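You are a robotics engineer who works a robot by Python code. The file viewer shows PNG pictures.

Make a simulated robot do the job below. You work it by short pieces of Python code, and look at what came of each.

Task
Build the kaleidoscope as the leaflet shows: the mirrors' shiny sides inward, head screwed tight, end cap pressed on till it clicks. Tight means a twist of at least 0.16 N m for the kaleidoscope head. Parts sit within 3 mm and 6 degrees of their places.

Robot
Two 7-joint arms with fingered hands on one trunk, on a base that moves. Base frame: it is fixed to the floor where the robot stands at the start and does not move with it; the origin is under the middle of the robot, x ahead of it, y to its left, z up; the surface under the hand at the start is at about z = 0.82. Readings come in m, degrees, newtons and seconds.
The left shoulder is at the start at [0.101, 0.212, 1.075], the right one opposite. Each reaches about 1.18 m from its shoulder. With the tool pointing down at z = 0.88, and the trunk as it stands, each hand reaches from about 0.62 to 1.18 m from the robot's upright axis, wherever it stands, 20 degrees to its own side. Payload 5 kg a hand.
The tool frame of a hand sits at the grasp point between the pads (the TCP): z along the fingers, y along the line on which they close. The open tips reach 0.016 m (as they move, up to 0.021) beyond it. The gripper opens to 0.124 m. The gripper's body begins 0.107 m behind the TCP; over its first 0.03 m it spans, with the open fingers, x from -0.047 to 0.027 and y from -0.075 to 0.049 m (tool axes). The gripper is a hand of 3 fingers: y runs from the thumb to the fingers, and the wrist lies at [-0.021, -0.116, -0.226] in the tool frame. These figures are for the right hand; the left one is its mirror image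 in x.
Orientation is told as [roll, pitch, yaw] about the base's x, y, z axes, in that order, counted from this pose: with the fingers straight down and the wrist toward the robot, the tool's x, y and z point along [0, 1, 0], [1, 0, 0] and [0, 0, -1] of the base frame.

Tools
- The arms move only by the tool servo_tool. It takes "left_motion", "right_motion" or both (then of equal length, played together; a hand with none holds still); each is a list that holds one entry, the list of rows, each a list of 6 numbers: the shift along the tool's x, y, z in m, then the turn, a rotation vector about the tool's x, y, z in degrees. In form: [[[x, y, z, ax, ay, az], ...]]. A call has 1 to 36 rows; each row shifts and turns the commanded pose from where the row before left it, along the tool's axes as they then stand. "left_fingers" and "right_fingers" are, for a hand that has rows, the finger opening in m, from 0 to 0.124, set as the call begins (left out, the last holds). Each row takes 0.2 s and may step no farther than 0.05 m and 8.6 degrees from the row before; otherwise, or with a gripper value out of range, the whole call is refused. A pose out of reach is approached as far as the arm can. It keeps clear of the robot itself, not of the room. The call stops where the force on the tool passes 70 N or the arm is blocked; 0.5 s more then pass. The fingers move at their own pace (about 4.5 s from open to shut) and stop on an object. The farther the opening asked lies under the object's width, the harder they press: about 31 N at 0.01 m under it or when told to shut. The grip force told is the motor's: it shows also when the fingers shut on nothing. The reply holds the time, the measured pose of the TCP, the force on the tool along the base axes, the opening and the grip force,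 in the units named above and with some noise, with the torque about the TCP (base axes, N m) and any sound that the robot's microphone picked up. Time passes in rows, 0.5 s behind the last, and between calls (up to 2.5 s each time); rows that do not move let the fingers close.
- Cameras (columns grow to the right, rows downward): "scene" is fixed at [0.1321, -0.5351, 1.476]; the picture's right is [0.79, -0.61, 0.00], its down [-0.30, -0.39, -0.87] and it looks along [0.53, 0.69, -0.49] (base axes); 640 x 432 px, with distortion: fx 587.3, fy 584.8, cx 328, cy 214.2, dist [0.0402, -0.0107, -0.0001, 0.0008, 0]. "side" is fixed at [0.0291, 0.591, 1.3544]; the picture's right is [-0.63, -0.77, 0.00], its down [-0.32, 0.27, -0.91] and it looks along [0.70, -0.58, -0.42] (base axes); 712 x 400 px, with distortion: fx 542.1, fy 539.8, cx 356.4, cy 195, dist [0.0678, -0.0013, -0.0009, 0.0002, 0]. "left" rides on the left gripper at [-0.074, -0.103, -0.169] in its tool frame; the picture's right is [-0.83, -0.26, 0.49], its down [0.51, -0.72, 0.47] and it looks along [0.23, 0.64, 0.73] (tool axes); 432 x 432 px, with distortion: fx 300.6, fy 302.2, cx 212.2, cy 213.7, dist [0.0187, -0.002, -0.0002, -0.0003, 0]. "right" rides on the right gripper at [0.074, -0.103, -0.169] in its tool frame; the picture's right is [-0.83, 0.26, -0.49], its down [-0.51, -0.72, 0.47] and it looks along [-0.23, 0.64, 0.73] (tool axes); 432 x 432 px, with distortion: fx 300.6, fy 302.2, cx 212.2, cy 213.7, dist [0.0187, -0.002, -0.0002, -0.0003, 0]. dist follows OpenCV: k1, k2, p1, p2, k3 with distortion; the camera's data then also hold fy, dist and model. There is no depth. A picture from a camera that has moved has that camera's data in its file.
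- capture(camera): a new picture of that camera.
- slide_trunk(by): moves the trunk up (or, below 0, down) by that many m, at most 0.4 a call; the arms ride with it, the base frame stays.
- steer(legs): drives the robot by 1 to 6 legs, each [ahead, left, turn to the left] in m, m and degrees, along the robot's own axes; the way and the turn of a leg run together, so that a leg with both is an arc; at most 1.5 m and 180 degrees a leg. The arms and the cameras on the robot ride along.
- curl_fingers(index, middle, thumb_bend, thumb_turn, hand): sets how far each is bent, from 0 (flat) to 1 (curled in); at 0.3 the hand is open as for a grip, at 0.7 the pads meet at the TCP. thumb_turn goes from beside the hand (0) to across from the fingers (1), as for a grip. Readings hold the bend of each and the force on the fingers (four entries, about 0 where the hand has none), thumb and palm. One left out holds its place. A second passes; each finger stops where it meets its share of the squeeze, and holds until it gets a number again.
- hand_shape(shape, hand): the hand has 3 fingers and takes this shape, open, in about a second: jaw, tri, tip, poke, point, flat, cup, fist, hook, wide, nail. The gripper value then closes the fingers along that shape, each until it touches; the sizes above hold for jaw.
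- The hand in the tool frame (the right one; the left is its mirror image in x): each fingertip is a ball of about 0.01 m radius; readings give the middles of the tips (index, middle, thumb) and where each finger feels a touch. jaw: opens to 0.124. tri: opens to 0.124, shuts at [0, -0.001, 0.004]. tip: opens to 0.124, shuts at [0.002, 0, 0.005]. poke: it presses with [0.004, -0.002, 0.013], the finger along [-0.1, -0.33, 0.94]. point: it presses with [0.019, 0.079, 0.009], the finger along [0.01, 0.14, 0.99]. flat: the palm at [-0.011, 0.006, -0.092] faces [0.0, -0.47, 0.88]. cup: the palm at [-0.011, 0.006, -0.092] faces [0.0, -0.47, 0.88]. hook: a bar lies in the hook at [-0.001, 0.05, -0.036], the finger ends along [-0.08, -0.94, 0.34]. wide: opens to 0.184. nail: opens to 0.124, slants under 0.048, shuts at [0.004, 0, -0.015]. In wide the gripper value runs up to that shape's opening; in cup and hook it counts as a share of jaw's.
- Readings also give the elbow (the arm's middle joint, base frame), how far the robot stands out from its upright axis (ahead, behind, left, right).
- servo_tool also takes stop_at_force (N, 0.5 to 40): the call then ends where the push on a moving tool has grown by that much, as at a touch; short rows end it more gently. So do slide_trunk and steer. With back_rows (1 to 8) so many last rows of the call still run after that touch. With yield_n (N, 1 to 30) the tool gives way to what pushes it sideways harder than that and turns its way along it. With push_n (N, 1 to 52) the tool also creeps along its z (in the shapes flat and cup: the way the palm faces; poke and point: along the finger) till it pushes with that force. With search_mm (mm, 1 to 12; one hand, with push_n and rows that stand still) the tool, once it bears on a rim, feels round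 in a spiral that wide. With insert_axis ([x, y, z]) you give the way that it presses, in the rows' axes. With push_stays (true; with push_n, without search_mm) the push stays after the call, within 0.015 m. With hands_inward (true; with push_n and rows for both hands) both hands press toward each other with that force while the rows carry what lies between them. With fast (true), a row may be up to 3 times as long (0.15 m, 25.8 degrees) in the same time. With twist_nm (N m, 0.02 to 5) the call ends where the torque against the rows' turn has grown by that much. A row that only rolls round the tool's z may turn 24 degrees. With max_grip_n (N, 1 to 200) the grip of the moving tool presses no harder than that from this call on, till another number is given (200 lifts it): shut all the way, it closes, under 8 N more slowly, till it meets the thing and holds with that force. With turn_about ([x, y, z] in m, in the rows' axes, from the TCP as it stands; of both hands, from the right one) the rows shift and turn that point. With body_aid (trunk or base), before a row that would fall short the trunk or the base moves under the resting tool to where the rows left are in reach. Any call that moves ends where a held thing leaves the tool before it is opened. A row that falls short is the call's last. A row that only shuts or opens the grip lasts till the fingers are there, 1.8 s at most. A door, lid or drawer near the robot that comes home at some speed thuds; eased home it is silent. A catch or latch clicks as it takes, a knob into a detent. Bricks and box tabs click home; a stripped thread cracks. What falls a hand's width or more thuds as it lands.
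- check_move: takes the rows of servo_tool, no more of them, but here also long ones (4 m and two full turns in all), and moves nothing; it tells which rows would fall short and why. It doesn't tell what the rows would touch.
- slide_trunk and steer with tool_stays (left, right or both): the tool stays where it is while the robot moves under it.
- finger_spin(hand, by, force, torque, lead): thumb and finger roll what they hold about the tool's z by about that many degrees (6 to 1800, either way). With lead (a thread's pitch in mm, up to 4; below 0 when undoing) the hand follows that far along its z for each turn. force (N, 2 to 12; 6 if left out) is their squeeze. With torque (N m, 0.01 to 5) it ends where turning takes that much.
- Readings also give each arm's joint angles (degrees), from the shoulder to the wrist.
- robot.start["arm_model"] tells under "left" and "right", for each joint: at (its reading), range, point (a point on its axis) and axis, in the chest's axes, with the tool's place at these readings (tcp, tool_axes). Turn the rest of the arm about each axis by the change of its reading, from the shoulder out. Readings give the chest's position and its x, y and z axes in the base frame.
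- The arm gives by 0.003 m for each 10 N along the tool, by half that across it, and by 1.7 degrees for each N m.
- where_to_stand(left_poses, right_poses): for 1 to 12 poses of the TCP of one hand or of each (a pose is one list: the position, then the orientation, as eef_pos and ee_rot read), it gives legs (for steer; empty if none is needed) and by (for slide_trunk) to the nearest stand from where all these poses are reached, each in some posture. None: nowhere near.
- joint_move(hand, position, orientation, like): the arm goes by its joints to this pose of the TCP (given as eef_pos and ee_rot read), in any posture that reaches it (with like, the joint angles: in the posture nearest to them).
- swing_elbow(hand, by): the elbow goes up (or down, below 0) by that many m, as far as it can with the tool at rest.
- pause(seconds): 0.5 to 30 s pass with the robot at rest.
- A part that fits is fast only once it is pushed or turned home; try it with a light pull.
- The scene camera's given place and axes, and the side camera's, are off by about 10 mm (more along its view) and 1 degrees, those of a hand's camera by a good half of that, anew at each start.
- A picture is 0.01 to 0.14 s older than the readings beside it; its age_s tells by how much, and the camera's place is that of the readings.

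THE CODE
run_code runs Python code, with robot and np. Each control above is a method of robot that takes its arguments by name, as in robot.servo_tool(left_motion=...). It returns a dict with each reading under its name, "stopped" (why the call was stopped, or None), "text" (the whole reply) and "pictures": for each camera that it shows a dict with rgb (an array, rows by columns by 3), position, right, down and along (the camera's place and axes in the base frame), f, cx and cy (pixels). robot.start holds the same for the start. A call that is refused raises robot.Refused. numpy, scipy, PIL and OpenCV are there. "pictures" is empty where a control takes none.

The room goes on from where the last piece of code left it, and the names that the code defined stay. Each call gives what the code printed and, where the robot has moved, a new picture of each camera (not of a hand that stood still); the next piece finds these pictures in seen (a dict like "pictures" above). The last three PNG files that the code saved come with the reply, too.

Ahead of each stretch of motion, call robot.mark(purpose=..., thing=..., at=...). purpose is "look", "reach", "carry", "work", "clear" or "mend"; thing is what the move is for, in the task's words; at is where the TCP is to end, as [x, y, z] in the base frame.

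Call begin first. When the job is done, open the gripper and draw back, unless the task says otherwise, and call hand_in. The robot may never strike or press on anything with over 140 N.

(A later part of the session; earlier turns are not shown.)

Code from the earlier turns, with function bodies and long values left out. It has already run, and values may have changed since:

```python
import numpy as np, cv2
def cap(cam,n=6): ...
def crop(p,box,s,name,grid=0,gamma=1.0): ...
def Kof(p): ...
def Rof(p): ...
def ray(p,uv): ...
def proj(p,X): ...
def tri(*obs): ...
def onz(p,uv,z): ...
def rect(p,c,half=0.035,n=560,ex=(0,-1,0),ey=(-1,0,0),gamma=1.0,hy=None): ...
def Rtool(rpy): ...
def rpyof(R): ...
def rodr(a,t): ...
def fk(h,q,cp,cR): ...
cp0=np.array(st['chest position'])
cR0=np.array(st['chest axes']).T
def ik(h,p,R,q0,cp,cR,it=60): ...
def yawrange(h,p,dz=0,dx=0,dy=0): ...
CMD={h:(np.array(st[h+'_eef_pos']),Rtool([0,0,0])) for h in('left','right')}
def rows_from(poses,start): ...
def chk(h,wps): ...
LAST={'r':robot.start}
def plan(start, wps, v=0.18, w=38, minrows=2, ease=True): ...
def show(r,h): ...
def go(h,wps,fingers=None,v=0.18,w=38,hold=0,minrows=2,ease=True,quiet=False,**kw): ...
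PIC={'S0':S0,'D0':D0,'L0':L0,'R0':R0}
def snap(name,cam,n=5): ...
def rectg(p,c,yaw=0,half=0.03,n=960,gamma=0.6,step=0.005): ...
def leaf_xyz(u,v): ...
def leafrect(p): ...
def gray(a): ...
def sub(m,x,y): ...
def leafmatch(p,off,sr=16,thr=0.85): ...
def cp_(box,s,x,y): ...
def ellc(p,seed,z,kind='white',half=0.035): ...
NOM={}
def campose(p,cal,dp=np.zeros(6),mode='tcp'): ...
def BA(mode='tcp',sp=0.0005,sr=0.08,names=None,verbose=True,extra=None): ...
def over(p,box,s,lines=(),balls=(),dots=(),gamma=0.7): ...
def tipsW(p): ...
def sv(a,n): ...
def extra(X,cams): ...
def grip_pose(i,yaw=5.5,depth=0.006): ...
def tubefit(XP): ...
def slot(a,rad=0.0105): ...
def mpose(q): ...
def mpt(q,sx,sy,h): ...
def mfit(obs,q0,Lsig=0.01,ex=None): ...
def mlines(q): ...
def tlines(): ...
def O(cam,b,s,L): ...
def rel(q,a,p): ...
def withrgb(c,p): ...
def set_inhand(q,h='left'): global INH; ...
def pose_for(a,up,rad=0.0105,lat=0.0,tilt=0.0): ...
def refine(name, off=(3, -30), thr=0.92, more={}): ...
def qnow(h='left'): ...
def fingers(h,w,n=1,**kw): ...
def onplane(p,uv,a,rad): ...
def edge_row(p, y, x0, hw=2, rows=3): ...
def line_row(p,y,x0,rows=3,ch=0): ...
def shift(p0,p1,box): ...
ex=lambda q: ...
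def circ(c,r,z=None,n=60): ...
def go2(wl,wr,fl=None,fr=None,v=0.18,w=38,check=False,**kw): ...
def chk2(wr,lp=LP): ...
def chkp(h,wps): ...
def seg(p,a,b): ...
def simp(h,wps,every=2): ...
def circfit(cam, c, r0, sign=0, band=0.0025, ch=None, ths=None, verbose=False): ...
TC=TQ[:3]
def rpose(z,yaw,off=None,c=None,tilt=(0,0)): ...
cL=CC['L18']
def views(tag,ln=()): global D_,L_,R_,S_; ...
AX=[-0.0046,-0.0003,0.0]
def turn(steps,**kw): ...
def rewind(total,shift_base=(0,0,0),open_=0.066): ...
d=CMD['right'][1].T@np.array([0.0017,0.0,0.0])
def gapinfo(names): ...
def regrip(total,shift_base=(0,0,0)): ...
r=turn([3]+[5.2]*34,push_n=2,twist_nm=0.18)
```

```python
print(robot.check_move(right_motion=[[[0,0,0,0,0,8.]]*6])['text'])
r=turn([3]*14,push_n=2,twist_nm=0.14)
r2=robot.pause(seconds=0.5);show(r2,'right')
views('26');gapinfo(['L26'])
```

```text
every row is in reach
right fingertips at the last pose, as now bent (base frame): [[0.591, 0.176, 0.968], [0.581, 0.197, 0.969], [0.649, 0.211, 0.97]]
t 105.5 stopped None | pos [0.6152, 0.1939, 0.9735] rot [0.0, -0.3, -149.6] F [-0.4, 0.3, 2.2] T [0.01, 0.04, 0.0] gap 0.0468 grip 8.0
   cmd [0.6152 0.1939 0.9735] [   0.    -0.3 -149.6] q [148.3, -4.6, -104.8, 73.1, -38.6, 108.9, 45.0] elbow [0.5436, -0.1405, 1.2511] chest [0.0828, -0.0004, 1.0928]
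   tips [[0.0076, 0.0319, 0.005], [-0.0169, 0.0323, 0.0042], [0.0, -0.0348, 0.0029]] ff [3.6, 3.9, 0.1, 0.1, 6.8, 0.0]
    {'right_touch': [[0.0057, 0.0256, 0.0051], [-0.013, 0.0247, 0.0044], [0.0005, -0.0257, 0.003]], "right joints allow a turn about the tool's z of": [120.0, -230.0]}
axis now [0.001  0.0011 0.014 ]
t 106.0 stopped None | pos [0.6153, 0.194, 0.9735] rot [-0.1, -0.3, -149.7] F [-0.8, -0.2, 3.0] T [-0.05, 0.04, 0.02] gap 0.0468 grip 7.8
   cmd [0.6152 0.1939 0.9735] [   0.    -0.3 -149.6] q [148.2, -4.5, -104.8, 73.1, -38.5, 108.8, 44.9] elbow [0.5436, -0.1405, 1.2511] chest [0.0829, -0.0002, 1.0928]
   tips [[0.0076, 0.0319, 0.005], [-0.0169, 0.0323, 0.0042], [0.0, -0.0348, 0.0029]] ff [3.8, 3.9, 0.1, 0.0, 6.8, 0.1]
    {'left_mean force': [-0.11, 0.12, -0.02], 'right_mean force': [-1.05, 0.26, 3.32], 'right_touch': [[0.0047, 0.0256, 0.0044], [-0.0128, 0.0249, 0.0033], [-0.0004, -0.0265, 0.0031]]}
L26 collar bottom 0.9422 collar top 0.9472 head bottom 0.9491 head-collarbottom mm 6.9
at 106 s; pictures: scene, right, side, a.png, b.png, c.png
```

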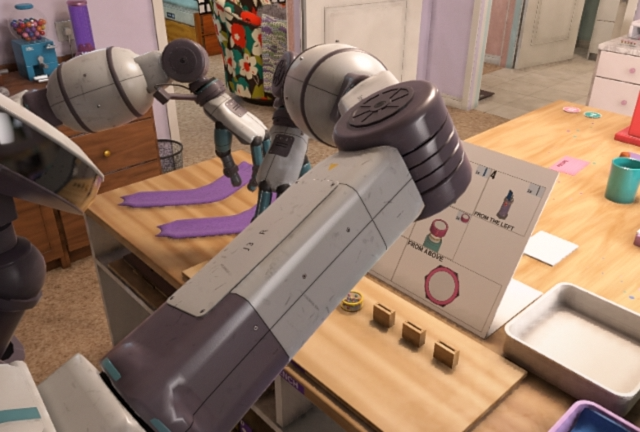

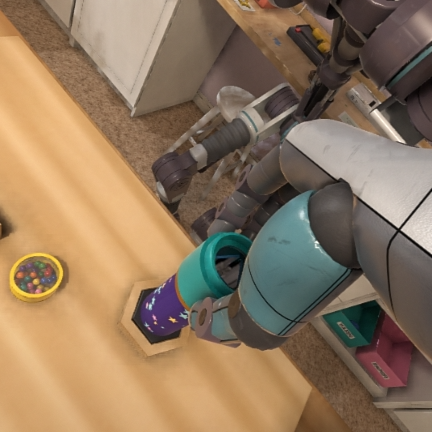

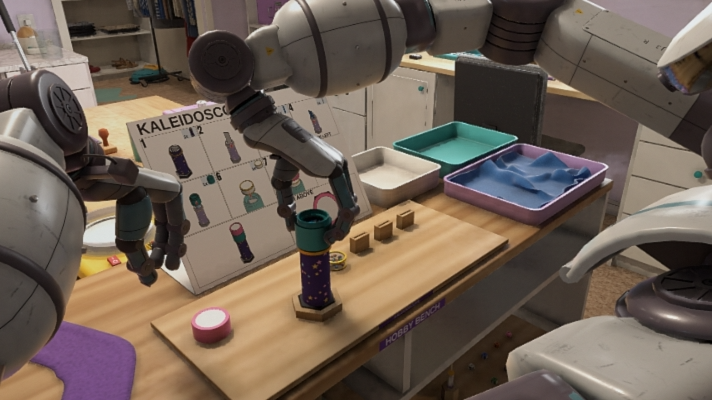

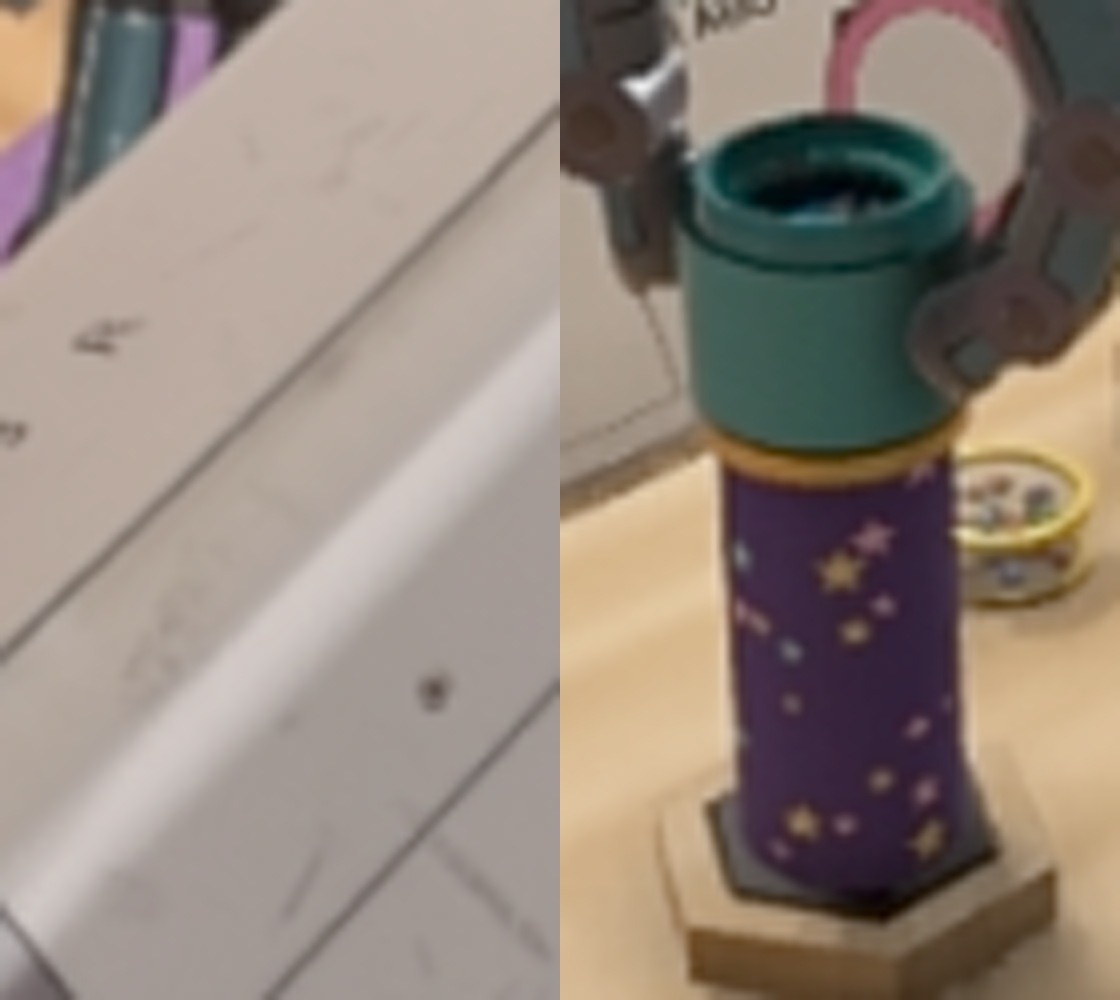

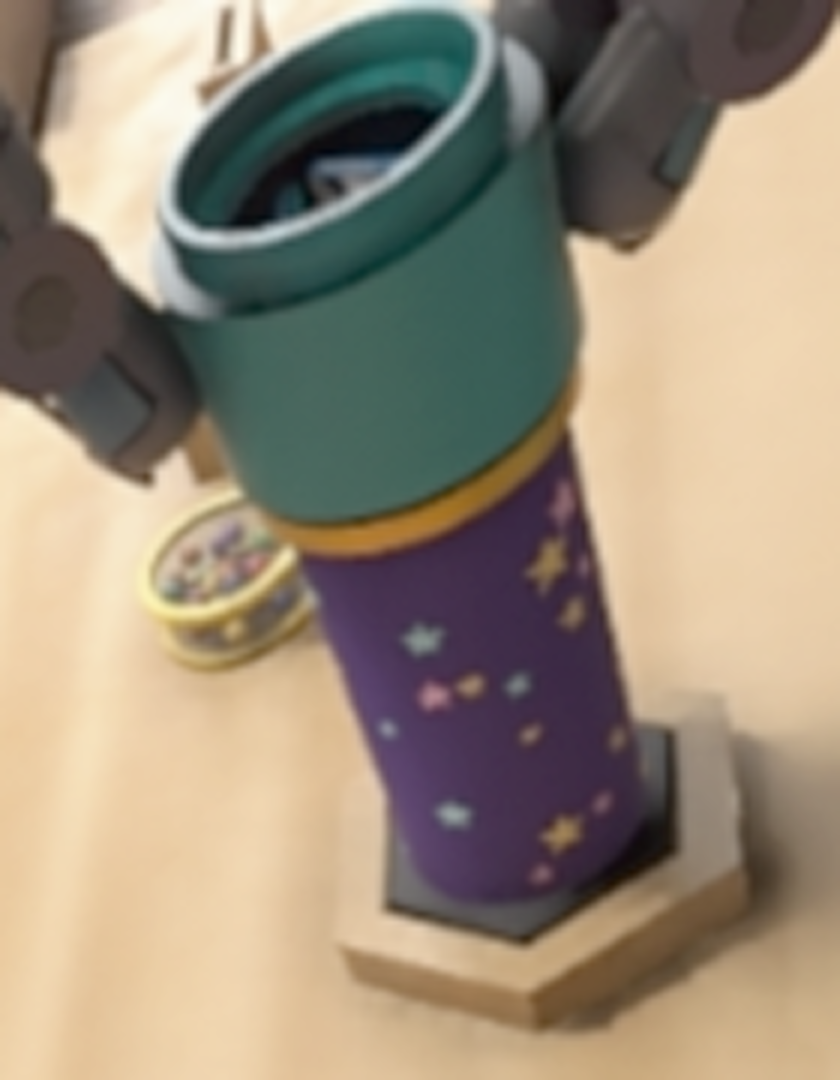

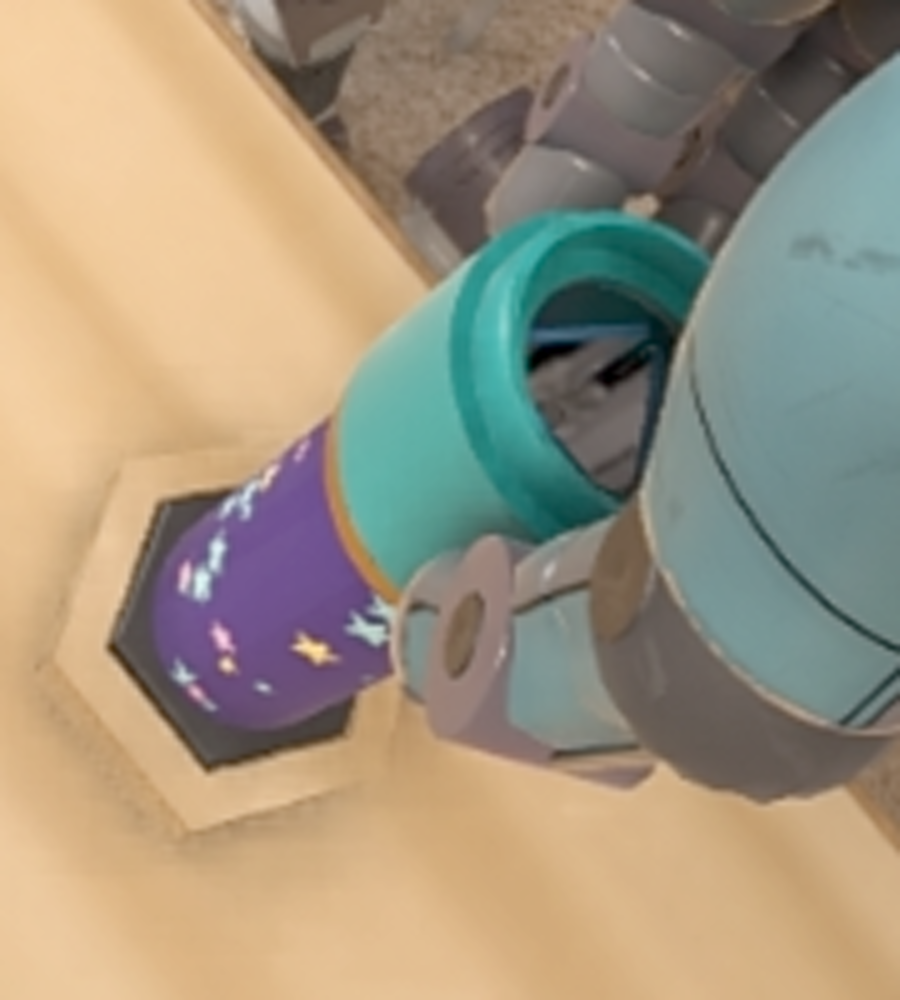

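```python
qq=np.array(LAST['r']['right_joint angles'])
for y in range(-150,-275,-15):
    p,e=rpose(0.948,y);R=Rtool(e);qq,ok=ik('right',p,R,qq,cp0,cR0);pp,RR,Pj,A=fk('right',qq,cp0,cR0);cam=pp+R@NOM['right'][0]
    print(y,ok,qq.round(),'elbow',Pj[3].round(2),'cam-fa',seg(cam,Pj[4],Pj[5]).round(3))
print(robot.check_move(right_motion=[[[0,0,0,0,0,8.]]*14])['text'])
```

```text
-150 True [ 149.   -4. -104.   74.  -38.  109.   46.] elbow [ 0.55 -0.14  1.25] cam-fa 0.09
-165 True [ 149.   -2. -105.   75.  -33.  102.   57.] elbow [ 0.55 -0.16  1.25] cam-fa 0.081
-180 True [ 150.    1. -106.   77.  -29.   94.   69.] elbow [ 0.55 -0.19  1.25] cam-fa 0.074
-195 True [ 151.    5. -108.   80.  -26.   85.   79.] elbow [ 0.54 -0.22  1.26] cam-fa 0.073
-210 True [ 153.    8. -110.   85.  -24.   75.   90.] elbow [ 0.54 -0.24  1.27] cam-fa 0.08
-225 True [ 155.   11. -112.   90.  -23.   64.  101.] elbow [ 0.53 -0.27  1.29] cam-fa 0.091
-240 True [ 159.   13. -116.   95.  -23.   52.  113.] elbow [ 0.51 -0.29  1.32] cam-fa 0.102
-255 True [ 164.   13. -120.  101.  -22.   40.  125.] elbow [ 0.49 -0.29  1.35] cam-fa 0.11
-270 True [ 170.   12. -125.  105.  -25.   30.  141.] elbow [ 0.46 -0.28  1.38] cam-fa 0.112
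every row is in reach
right fingertips at the last pose, as now bent (base frame): [[0.602, 0.224, 0.967], [0.626, 0.227, 0.968], [0.62, 0.159, 0.969]]
at 106 s; pictures: scene, side
```

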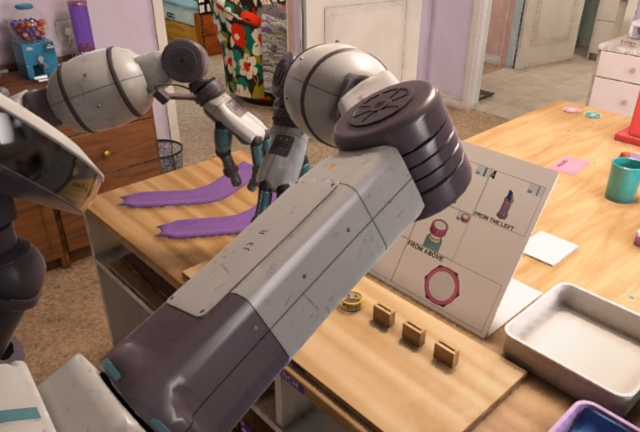

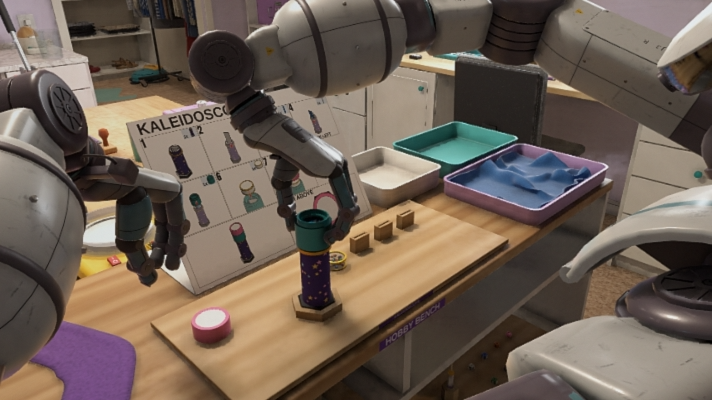

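```python
r=turn([3]+[4.6]*21,push_n=2,twist_nm=0.18)
views('27');gapinfo(['L27'])
```

```text
t 110.9 stopped None | pos [0.6063, 0.1965, 0.9721] rot [0.0, 0.1, 110.5] F [-1.0, -0.3, 1.3] T [0.0, -0.03, 0.03] gap 0.0469 grip 8.0
   cmd [0.6063 0.1965 0.9721] [  0.    0.1 110.5] q [160.4, 13.5, -117.3, 98.2, -25.1, 45.2, 122.0] elbow [0.5014, -0.2919, 1.3288] chest [0.0832, -0.0, 1.0928]
   tips [[0.0076, 0.0319, 0.005], [-0.0169, 0.0323, 0.0042], [0.0, -0.0348, 0.0029]] ff [3.5, 3.7, 0.0, 0.0, 7.2, 0.1]
    {'right_touch': [[0.0046, 0.0248, 0.0049], [-0.0129, 0.0246, 0.0034], [-0.0001, -0.0261, 0.0032]], "right joints allow a turn about the tool's z of": [30.0, -330.0]}
axis now [-0.0014  0.0009  0.0126]
L27 collar bottom 0.9421 collar top 0.947 head bottom 0.9489 head-collarbottom mm 6.8
at 111 s; pictures: scene, right, side, a.png, b.png, c.png
```

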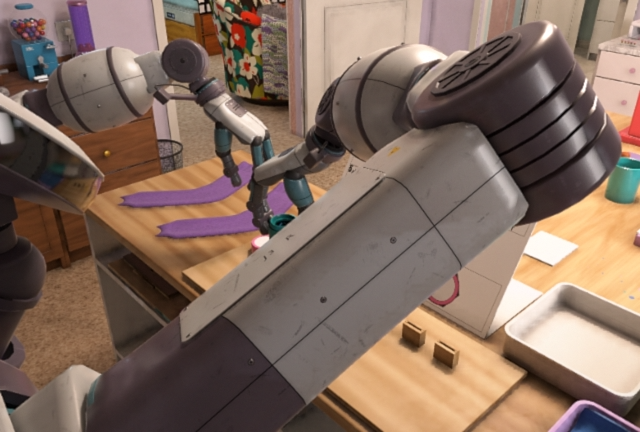

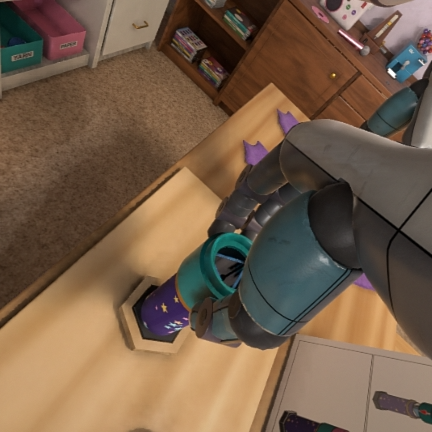

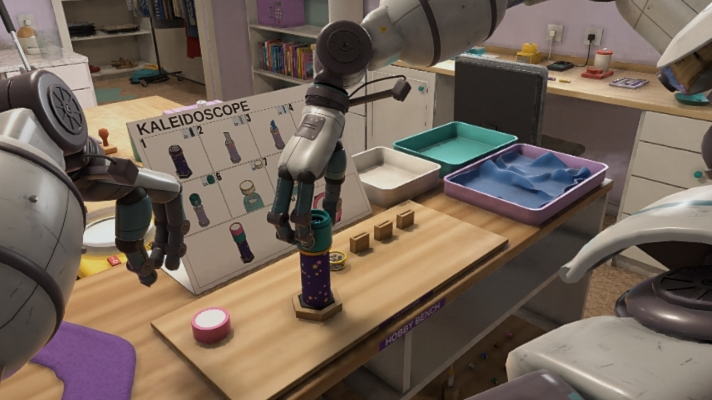

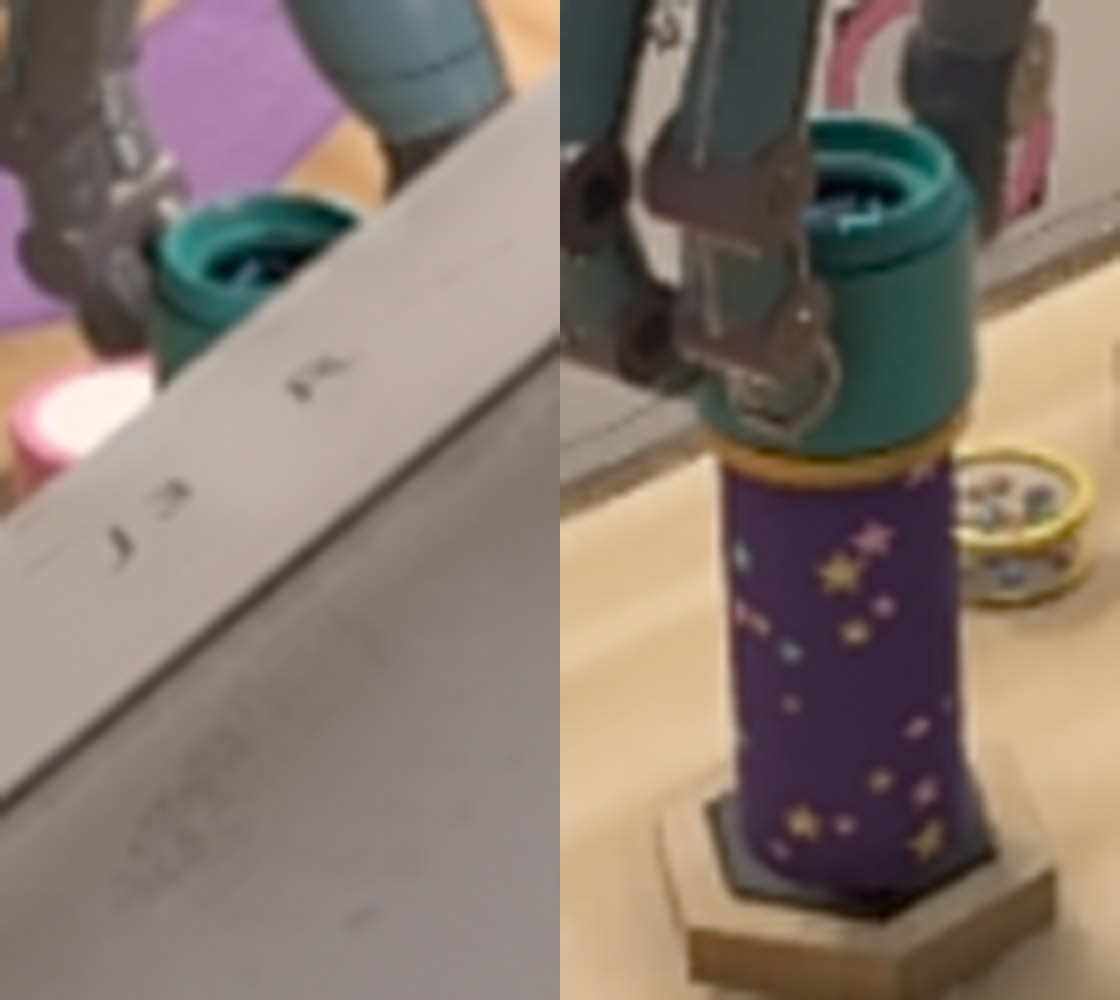

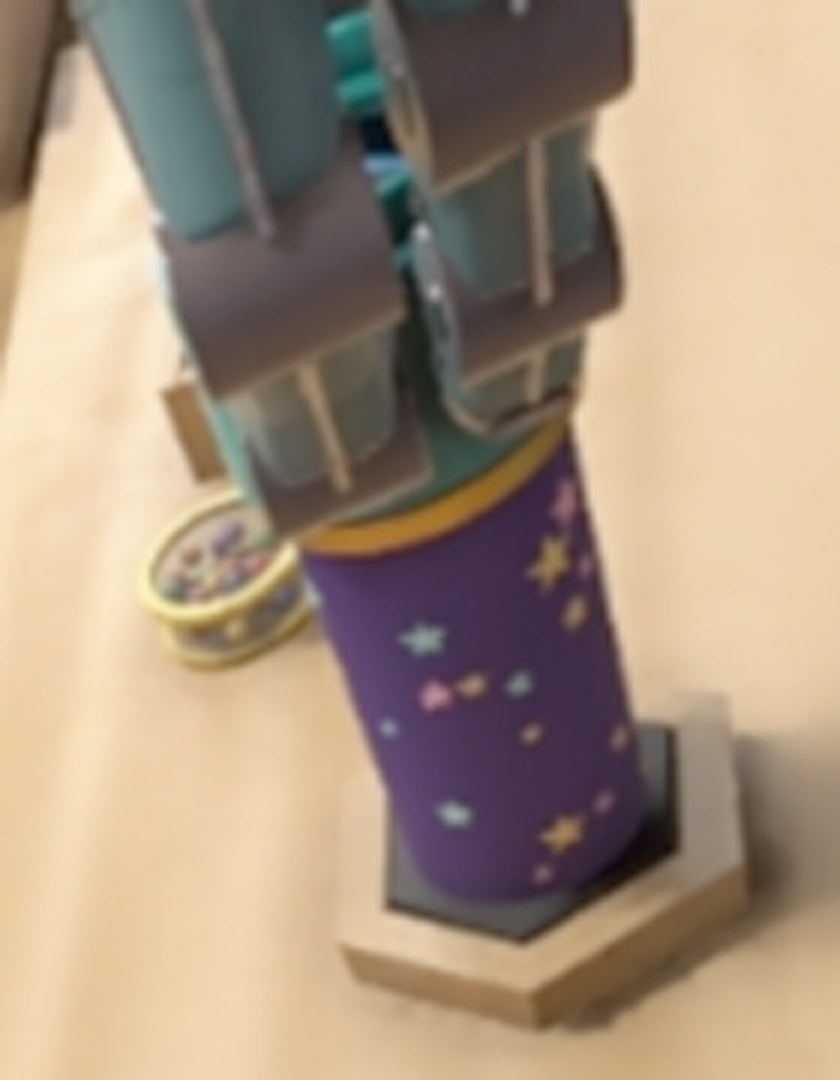

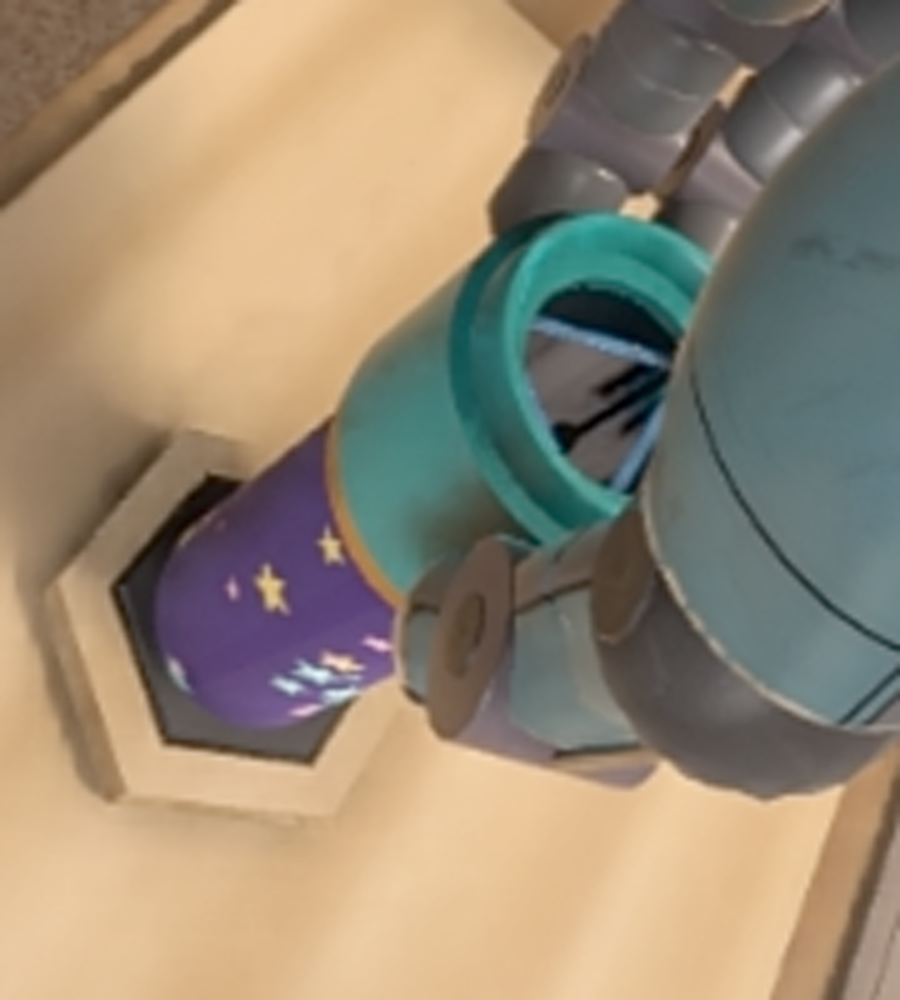

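```python
for n in('D22','D23','D24','D25','D26','D27'):
    print(n,shift(PIC['D21'],PIC[n],(314,245,330,254))[0].round(2),[round(float(np.argmin(np.gradient(cv2.resize(PIC[n]['f32'][203:216,x:x+1,0].astype(np.float32),(1,260),interpolation=cv2.INTER_CUBIC)[:,0]))/20+203),2) for x in(311,312,319,321)])
r=regrip(280,(0.0,0,0.0015))
r=turn([3]+[4.6]*35,push_n=2,twist_nm=0.18)
views('28');gapinfo(['L28'])
```

```text
D22 [0.27 0.  ] [207.5, 207.5, 208.45, 208.45]
D23 [-0.86  0.18] [208.45, 207.5, 208.45, 209.1]
D24 [-0.99 -0.19] [208.45, 208.45, 208.5, 209.4]
D25 [-1.27 -0.22] [208.9, 208.95, 209.45, 209.5]
D26 [-0.82  0.05] [209.4, 209.4, 209.5, 210.45]
D27 [-1.13  0.08] [210.05, 209.9, 210.45, 210.5]
t 112.2 stopped None | pos [0.6064, 0.1963, 0.9718] rot [0.0, 0.1, 110.5] F [-0.9, -0.4, 0.7] T [0.01, 0.01, -0.01] gap 0.0626 grip 0.1
   cmd [0.6063 0.1965 0.9721] [  0.    0.1 110.5] q [160.4, 13.6, -117.3, 98.2, -25.1, 45.1, 122.0] elbow [0.5014, -0.2919, 1.3288] chest [0.0832, -0.0002, 1.0928]
   tips [[0.0085, 0.0405, 0.0055], [-0.0161, 0.0408, 0.0054], [0.0004, -0.0434, 0.0026]] ff [0.0, 0.0, 0.0, 0.0, 0.0, 0.0]
    {'left_mean force': [0.1, 0.03, 0.01], 'right_mean force': [0.0, 0.2, 0.36], "right joints allow a turn about the tool's z of": [30.0, -330.0]}
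t 119.6 stopped None | pos [0.6104, 0.2009, 0.9737] rot [-0.4, 0.0, 30.4] F [-1.0, -0.3, 0.2] T [-0.03, -0.01, -0.04] gap 0.0629 grip 0.1
   cmd [0.6104 0.2009 0.9737] [-0.4  0.  30.4] q [146.6, 16.7, -94.1, 115.5, -107.7, 71.1, -105.3] elbow [0.5424, -0.3151, 1.239] chest [0.0834, -0.0006, 1.0929]
   tips [[0.0083, 0.0411, 0.0053], [-0.0144, 0.0409, 0.0052], [0.0004, -0.0434, 0.0026]] ff [0.1, 0.0, 0.0, 0.1, 0.0, 0.0]
    {"right joints allow a turn about the tool's z of": [300.0, -50.0]}
axis now [ 0.0004 -0.0001  0.0142]
t 120.9 stopped None | pos [0.6104, 0.2012, 0.9735] rot [-0.1, -0.1, 30.3] F [-0.4, 0.1, -0.1] T [0.01, 0.0, 0.04] gap 0.0484 grip 8.0
   cmd [0.6104 0.2009 0.9737] [-0.4  0.  30.4] q [146.6, 16.8, -94.1, 115.5, -107.7, 71.1, -105.1] elbow [0.5372, -0.315, 1.2392] chest [0.0832, -0.0001, 1.093]
   tips [[0.009, 0.033, 0.0051], [-0.0155, 0.034, 0.004], [-0.0002, -0.0337, 0.0027]] ff [4.5, 1.7, 0.0, 0.0, 6.5, 0.0]
    {'left_mean force': [0.22, -0.08, 0.05], 'right_mean force': [-0.35, -0.34, 0.23], 'right_touch': [[0.0072, 0.0258, 0.0048], [-0.0139, 0.0267, 0.0039], [-0.0014, -0.0256, 0.0035]], "right joints allow a turn about the tool's z of": [300.0, -50.0]}
t 128.6 stopped None | pos [0.6166, 0.194, 0.9725] rot [-0.1, -0.2, -133.8] F [-0.7, 0.0, 2.0] T [-0.04, 0.05, 0.06] gap 0.0472 grip 8.3
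   cmd [0.6166 0.194  0.9725] [  -0.1   -0.2 -133.8] q [148.4, -6.3, -103.9, 73.9, -45.3, 113.6, 31.8] elbow [0.5415, -0.1226, 1.2486] chest [0.0829, -0.0004, 1.093]
   tips [[0.0086, 0.0331, 0.0042], [-0.0165, 0.0344, 0.0045], [-0.0002, -0.0337, 0.0027]] ff [5.3, 2.1, 0.0, 0.0, 6.6, 0.0]
    {'right_touch': [[0.007, 0.0248, 0.0049], [-0.0147, 0.026, 0.0047], [-0.0026, -0.0265, 0.0043]], "right joints allow a turn about the tool's z of": [140.0, -210.0]}
axis now [0.0014 0.0005 0.013 ]
L28 collar bottom 0.9428 collar top 0.9482 head bottom 0.9503 head-collarbottom mm 7.5
at 129 s; pictures: scene, right, side, a.png, b.png, c.png
```

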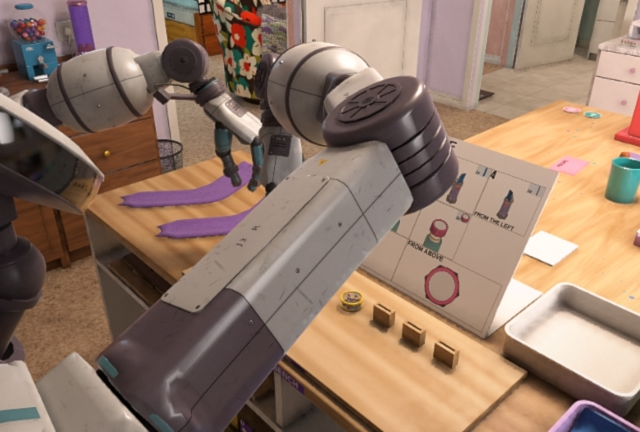

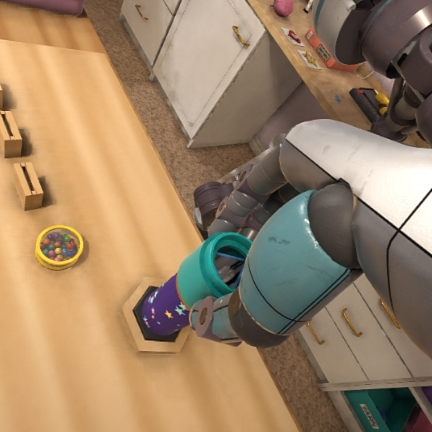

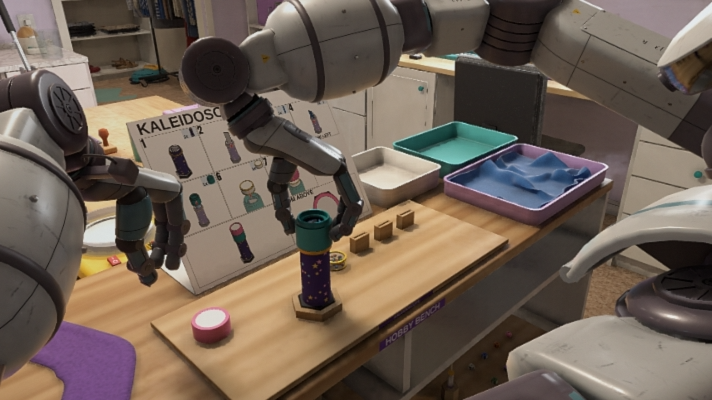

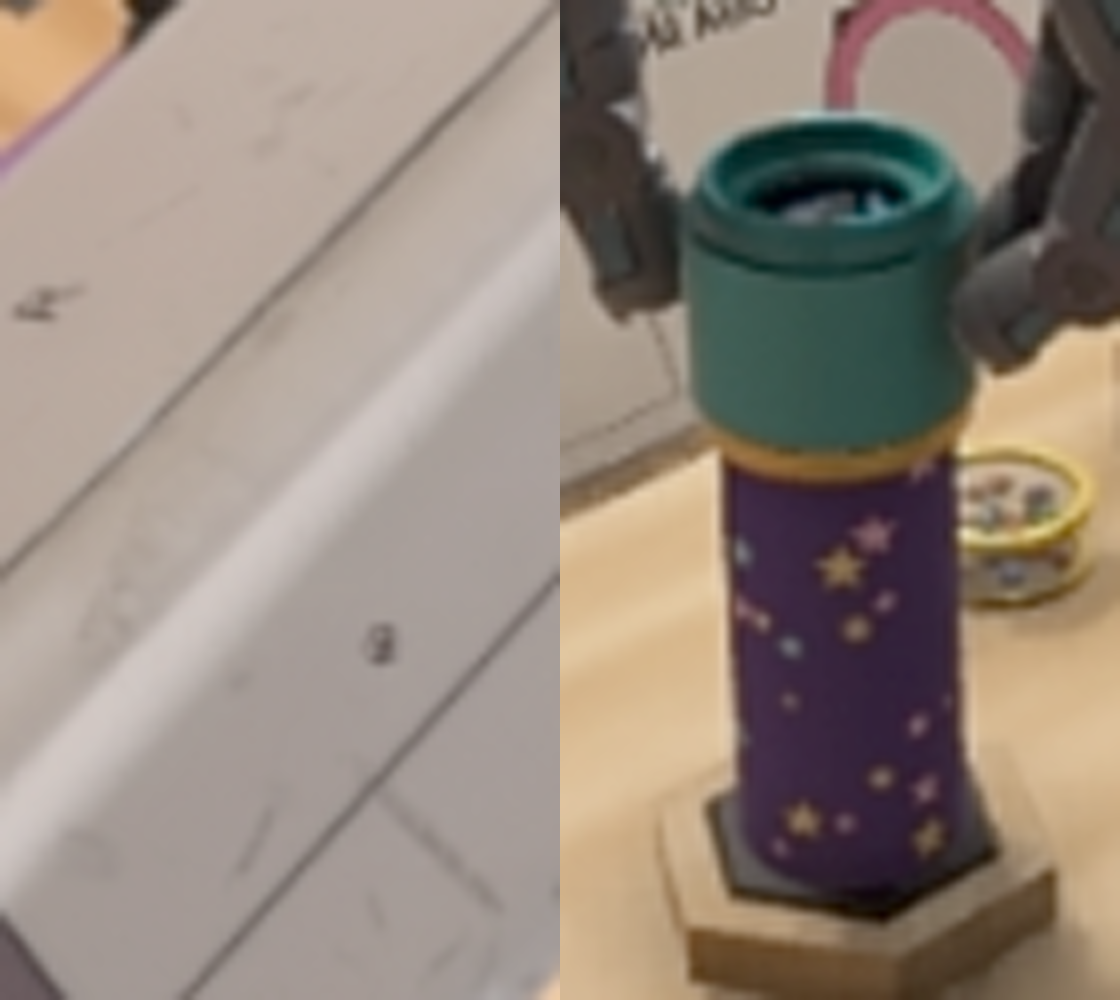

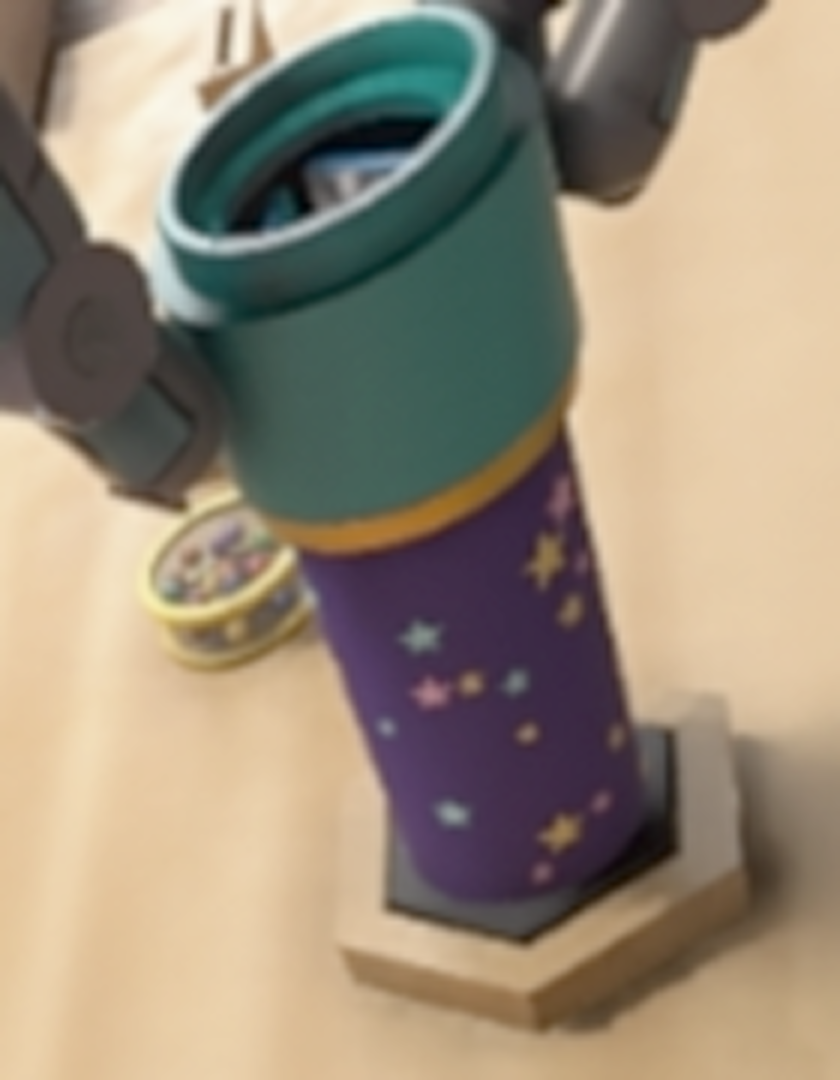

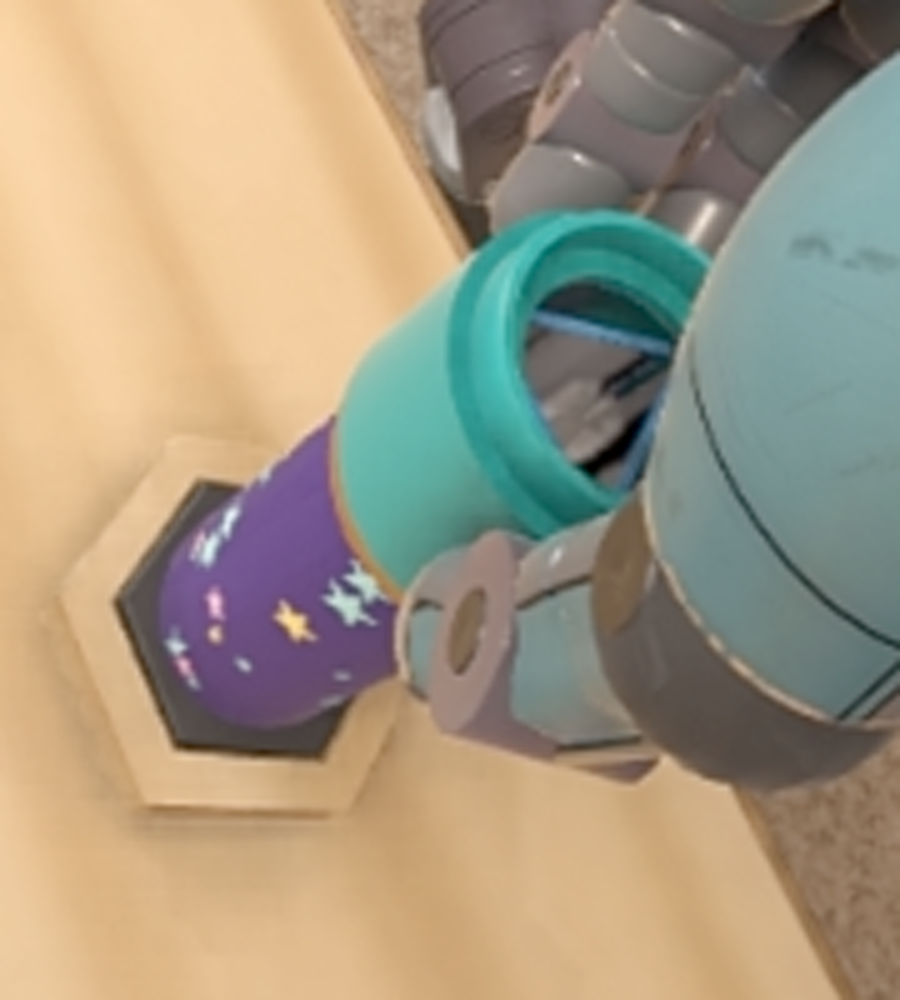

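```python
r=turn([3.2]*33,push_n=2,twist_nm=0.18)
print(r['text'][:300])
views('29')
```

```text
t 135.6 stopped None | pos [0.6096, 0.1949, 0.9721] rot [0.1, 0.2, 120.9] F [-0.3, -0.3, 2.0] T [0.03, -0.01, 0.06] gap 0.0468 grip 8.5
   cmd [0.6096 0.1949 0.9721] [  0.1   0.2 120.9] q [156.6, 12.9, -113.8, 94.4, -25.7, 53.6, 113.7] elbow [0.5144, -0.2887, 1.3023] chest [0.0829, -0.0002, 1.093]
   tips [[0.008, 0.0316, 0.0052], [-0.0165, 0.0344, 0.0045], [0.0002, -0.0338, 0.0036]] ff [5.3, 1.7, 0.1, 0.0, 6.7, 0.1]
    {'right_touch': [[0.0076, 0.0249, 0.0056], [-0.0145, 0.0262, 0.0049], [-0.0013, -0.026, 0.0035]], "right joints allow a turn about the tool's z of": [40.0, -320.0]}
axis now [0.0016 0.0001 0.0126]
t: 135.6
left_eef_pos: [0.6579, 0.4106, 0.9688]
left_ee_rot: [0.3, 0.0, -55.1]
left_contact_force: [0.0, -0.5, -0.3]
left_ft_torque: [0.0, 0.0, -0.02]
left_finger_gap: 0.0158
left_grasp_force: 0.0
left_shape: jaw
left_bend: [0.64, 0.64, 0.65, 1.0]
left_finger forces: [0.0, 0.1, 0.1, 0.0, 0.0, 0.0]
l
at 136 s; pictures: scene, right, side, a.png, b.png, c.png
```

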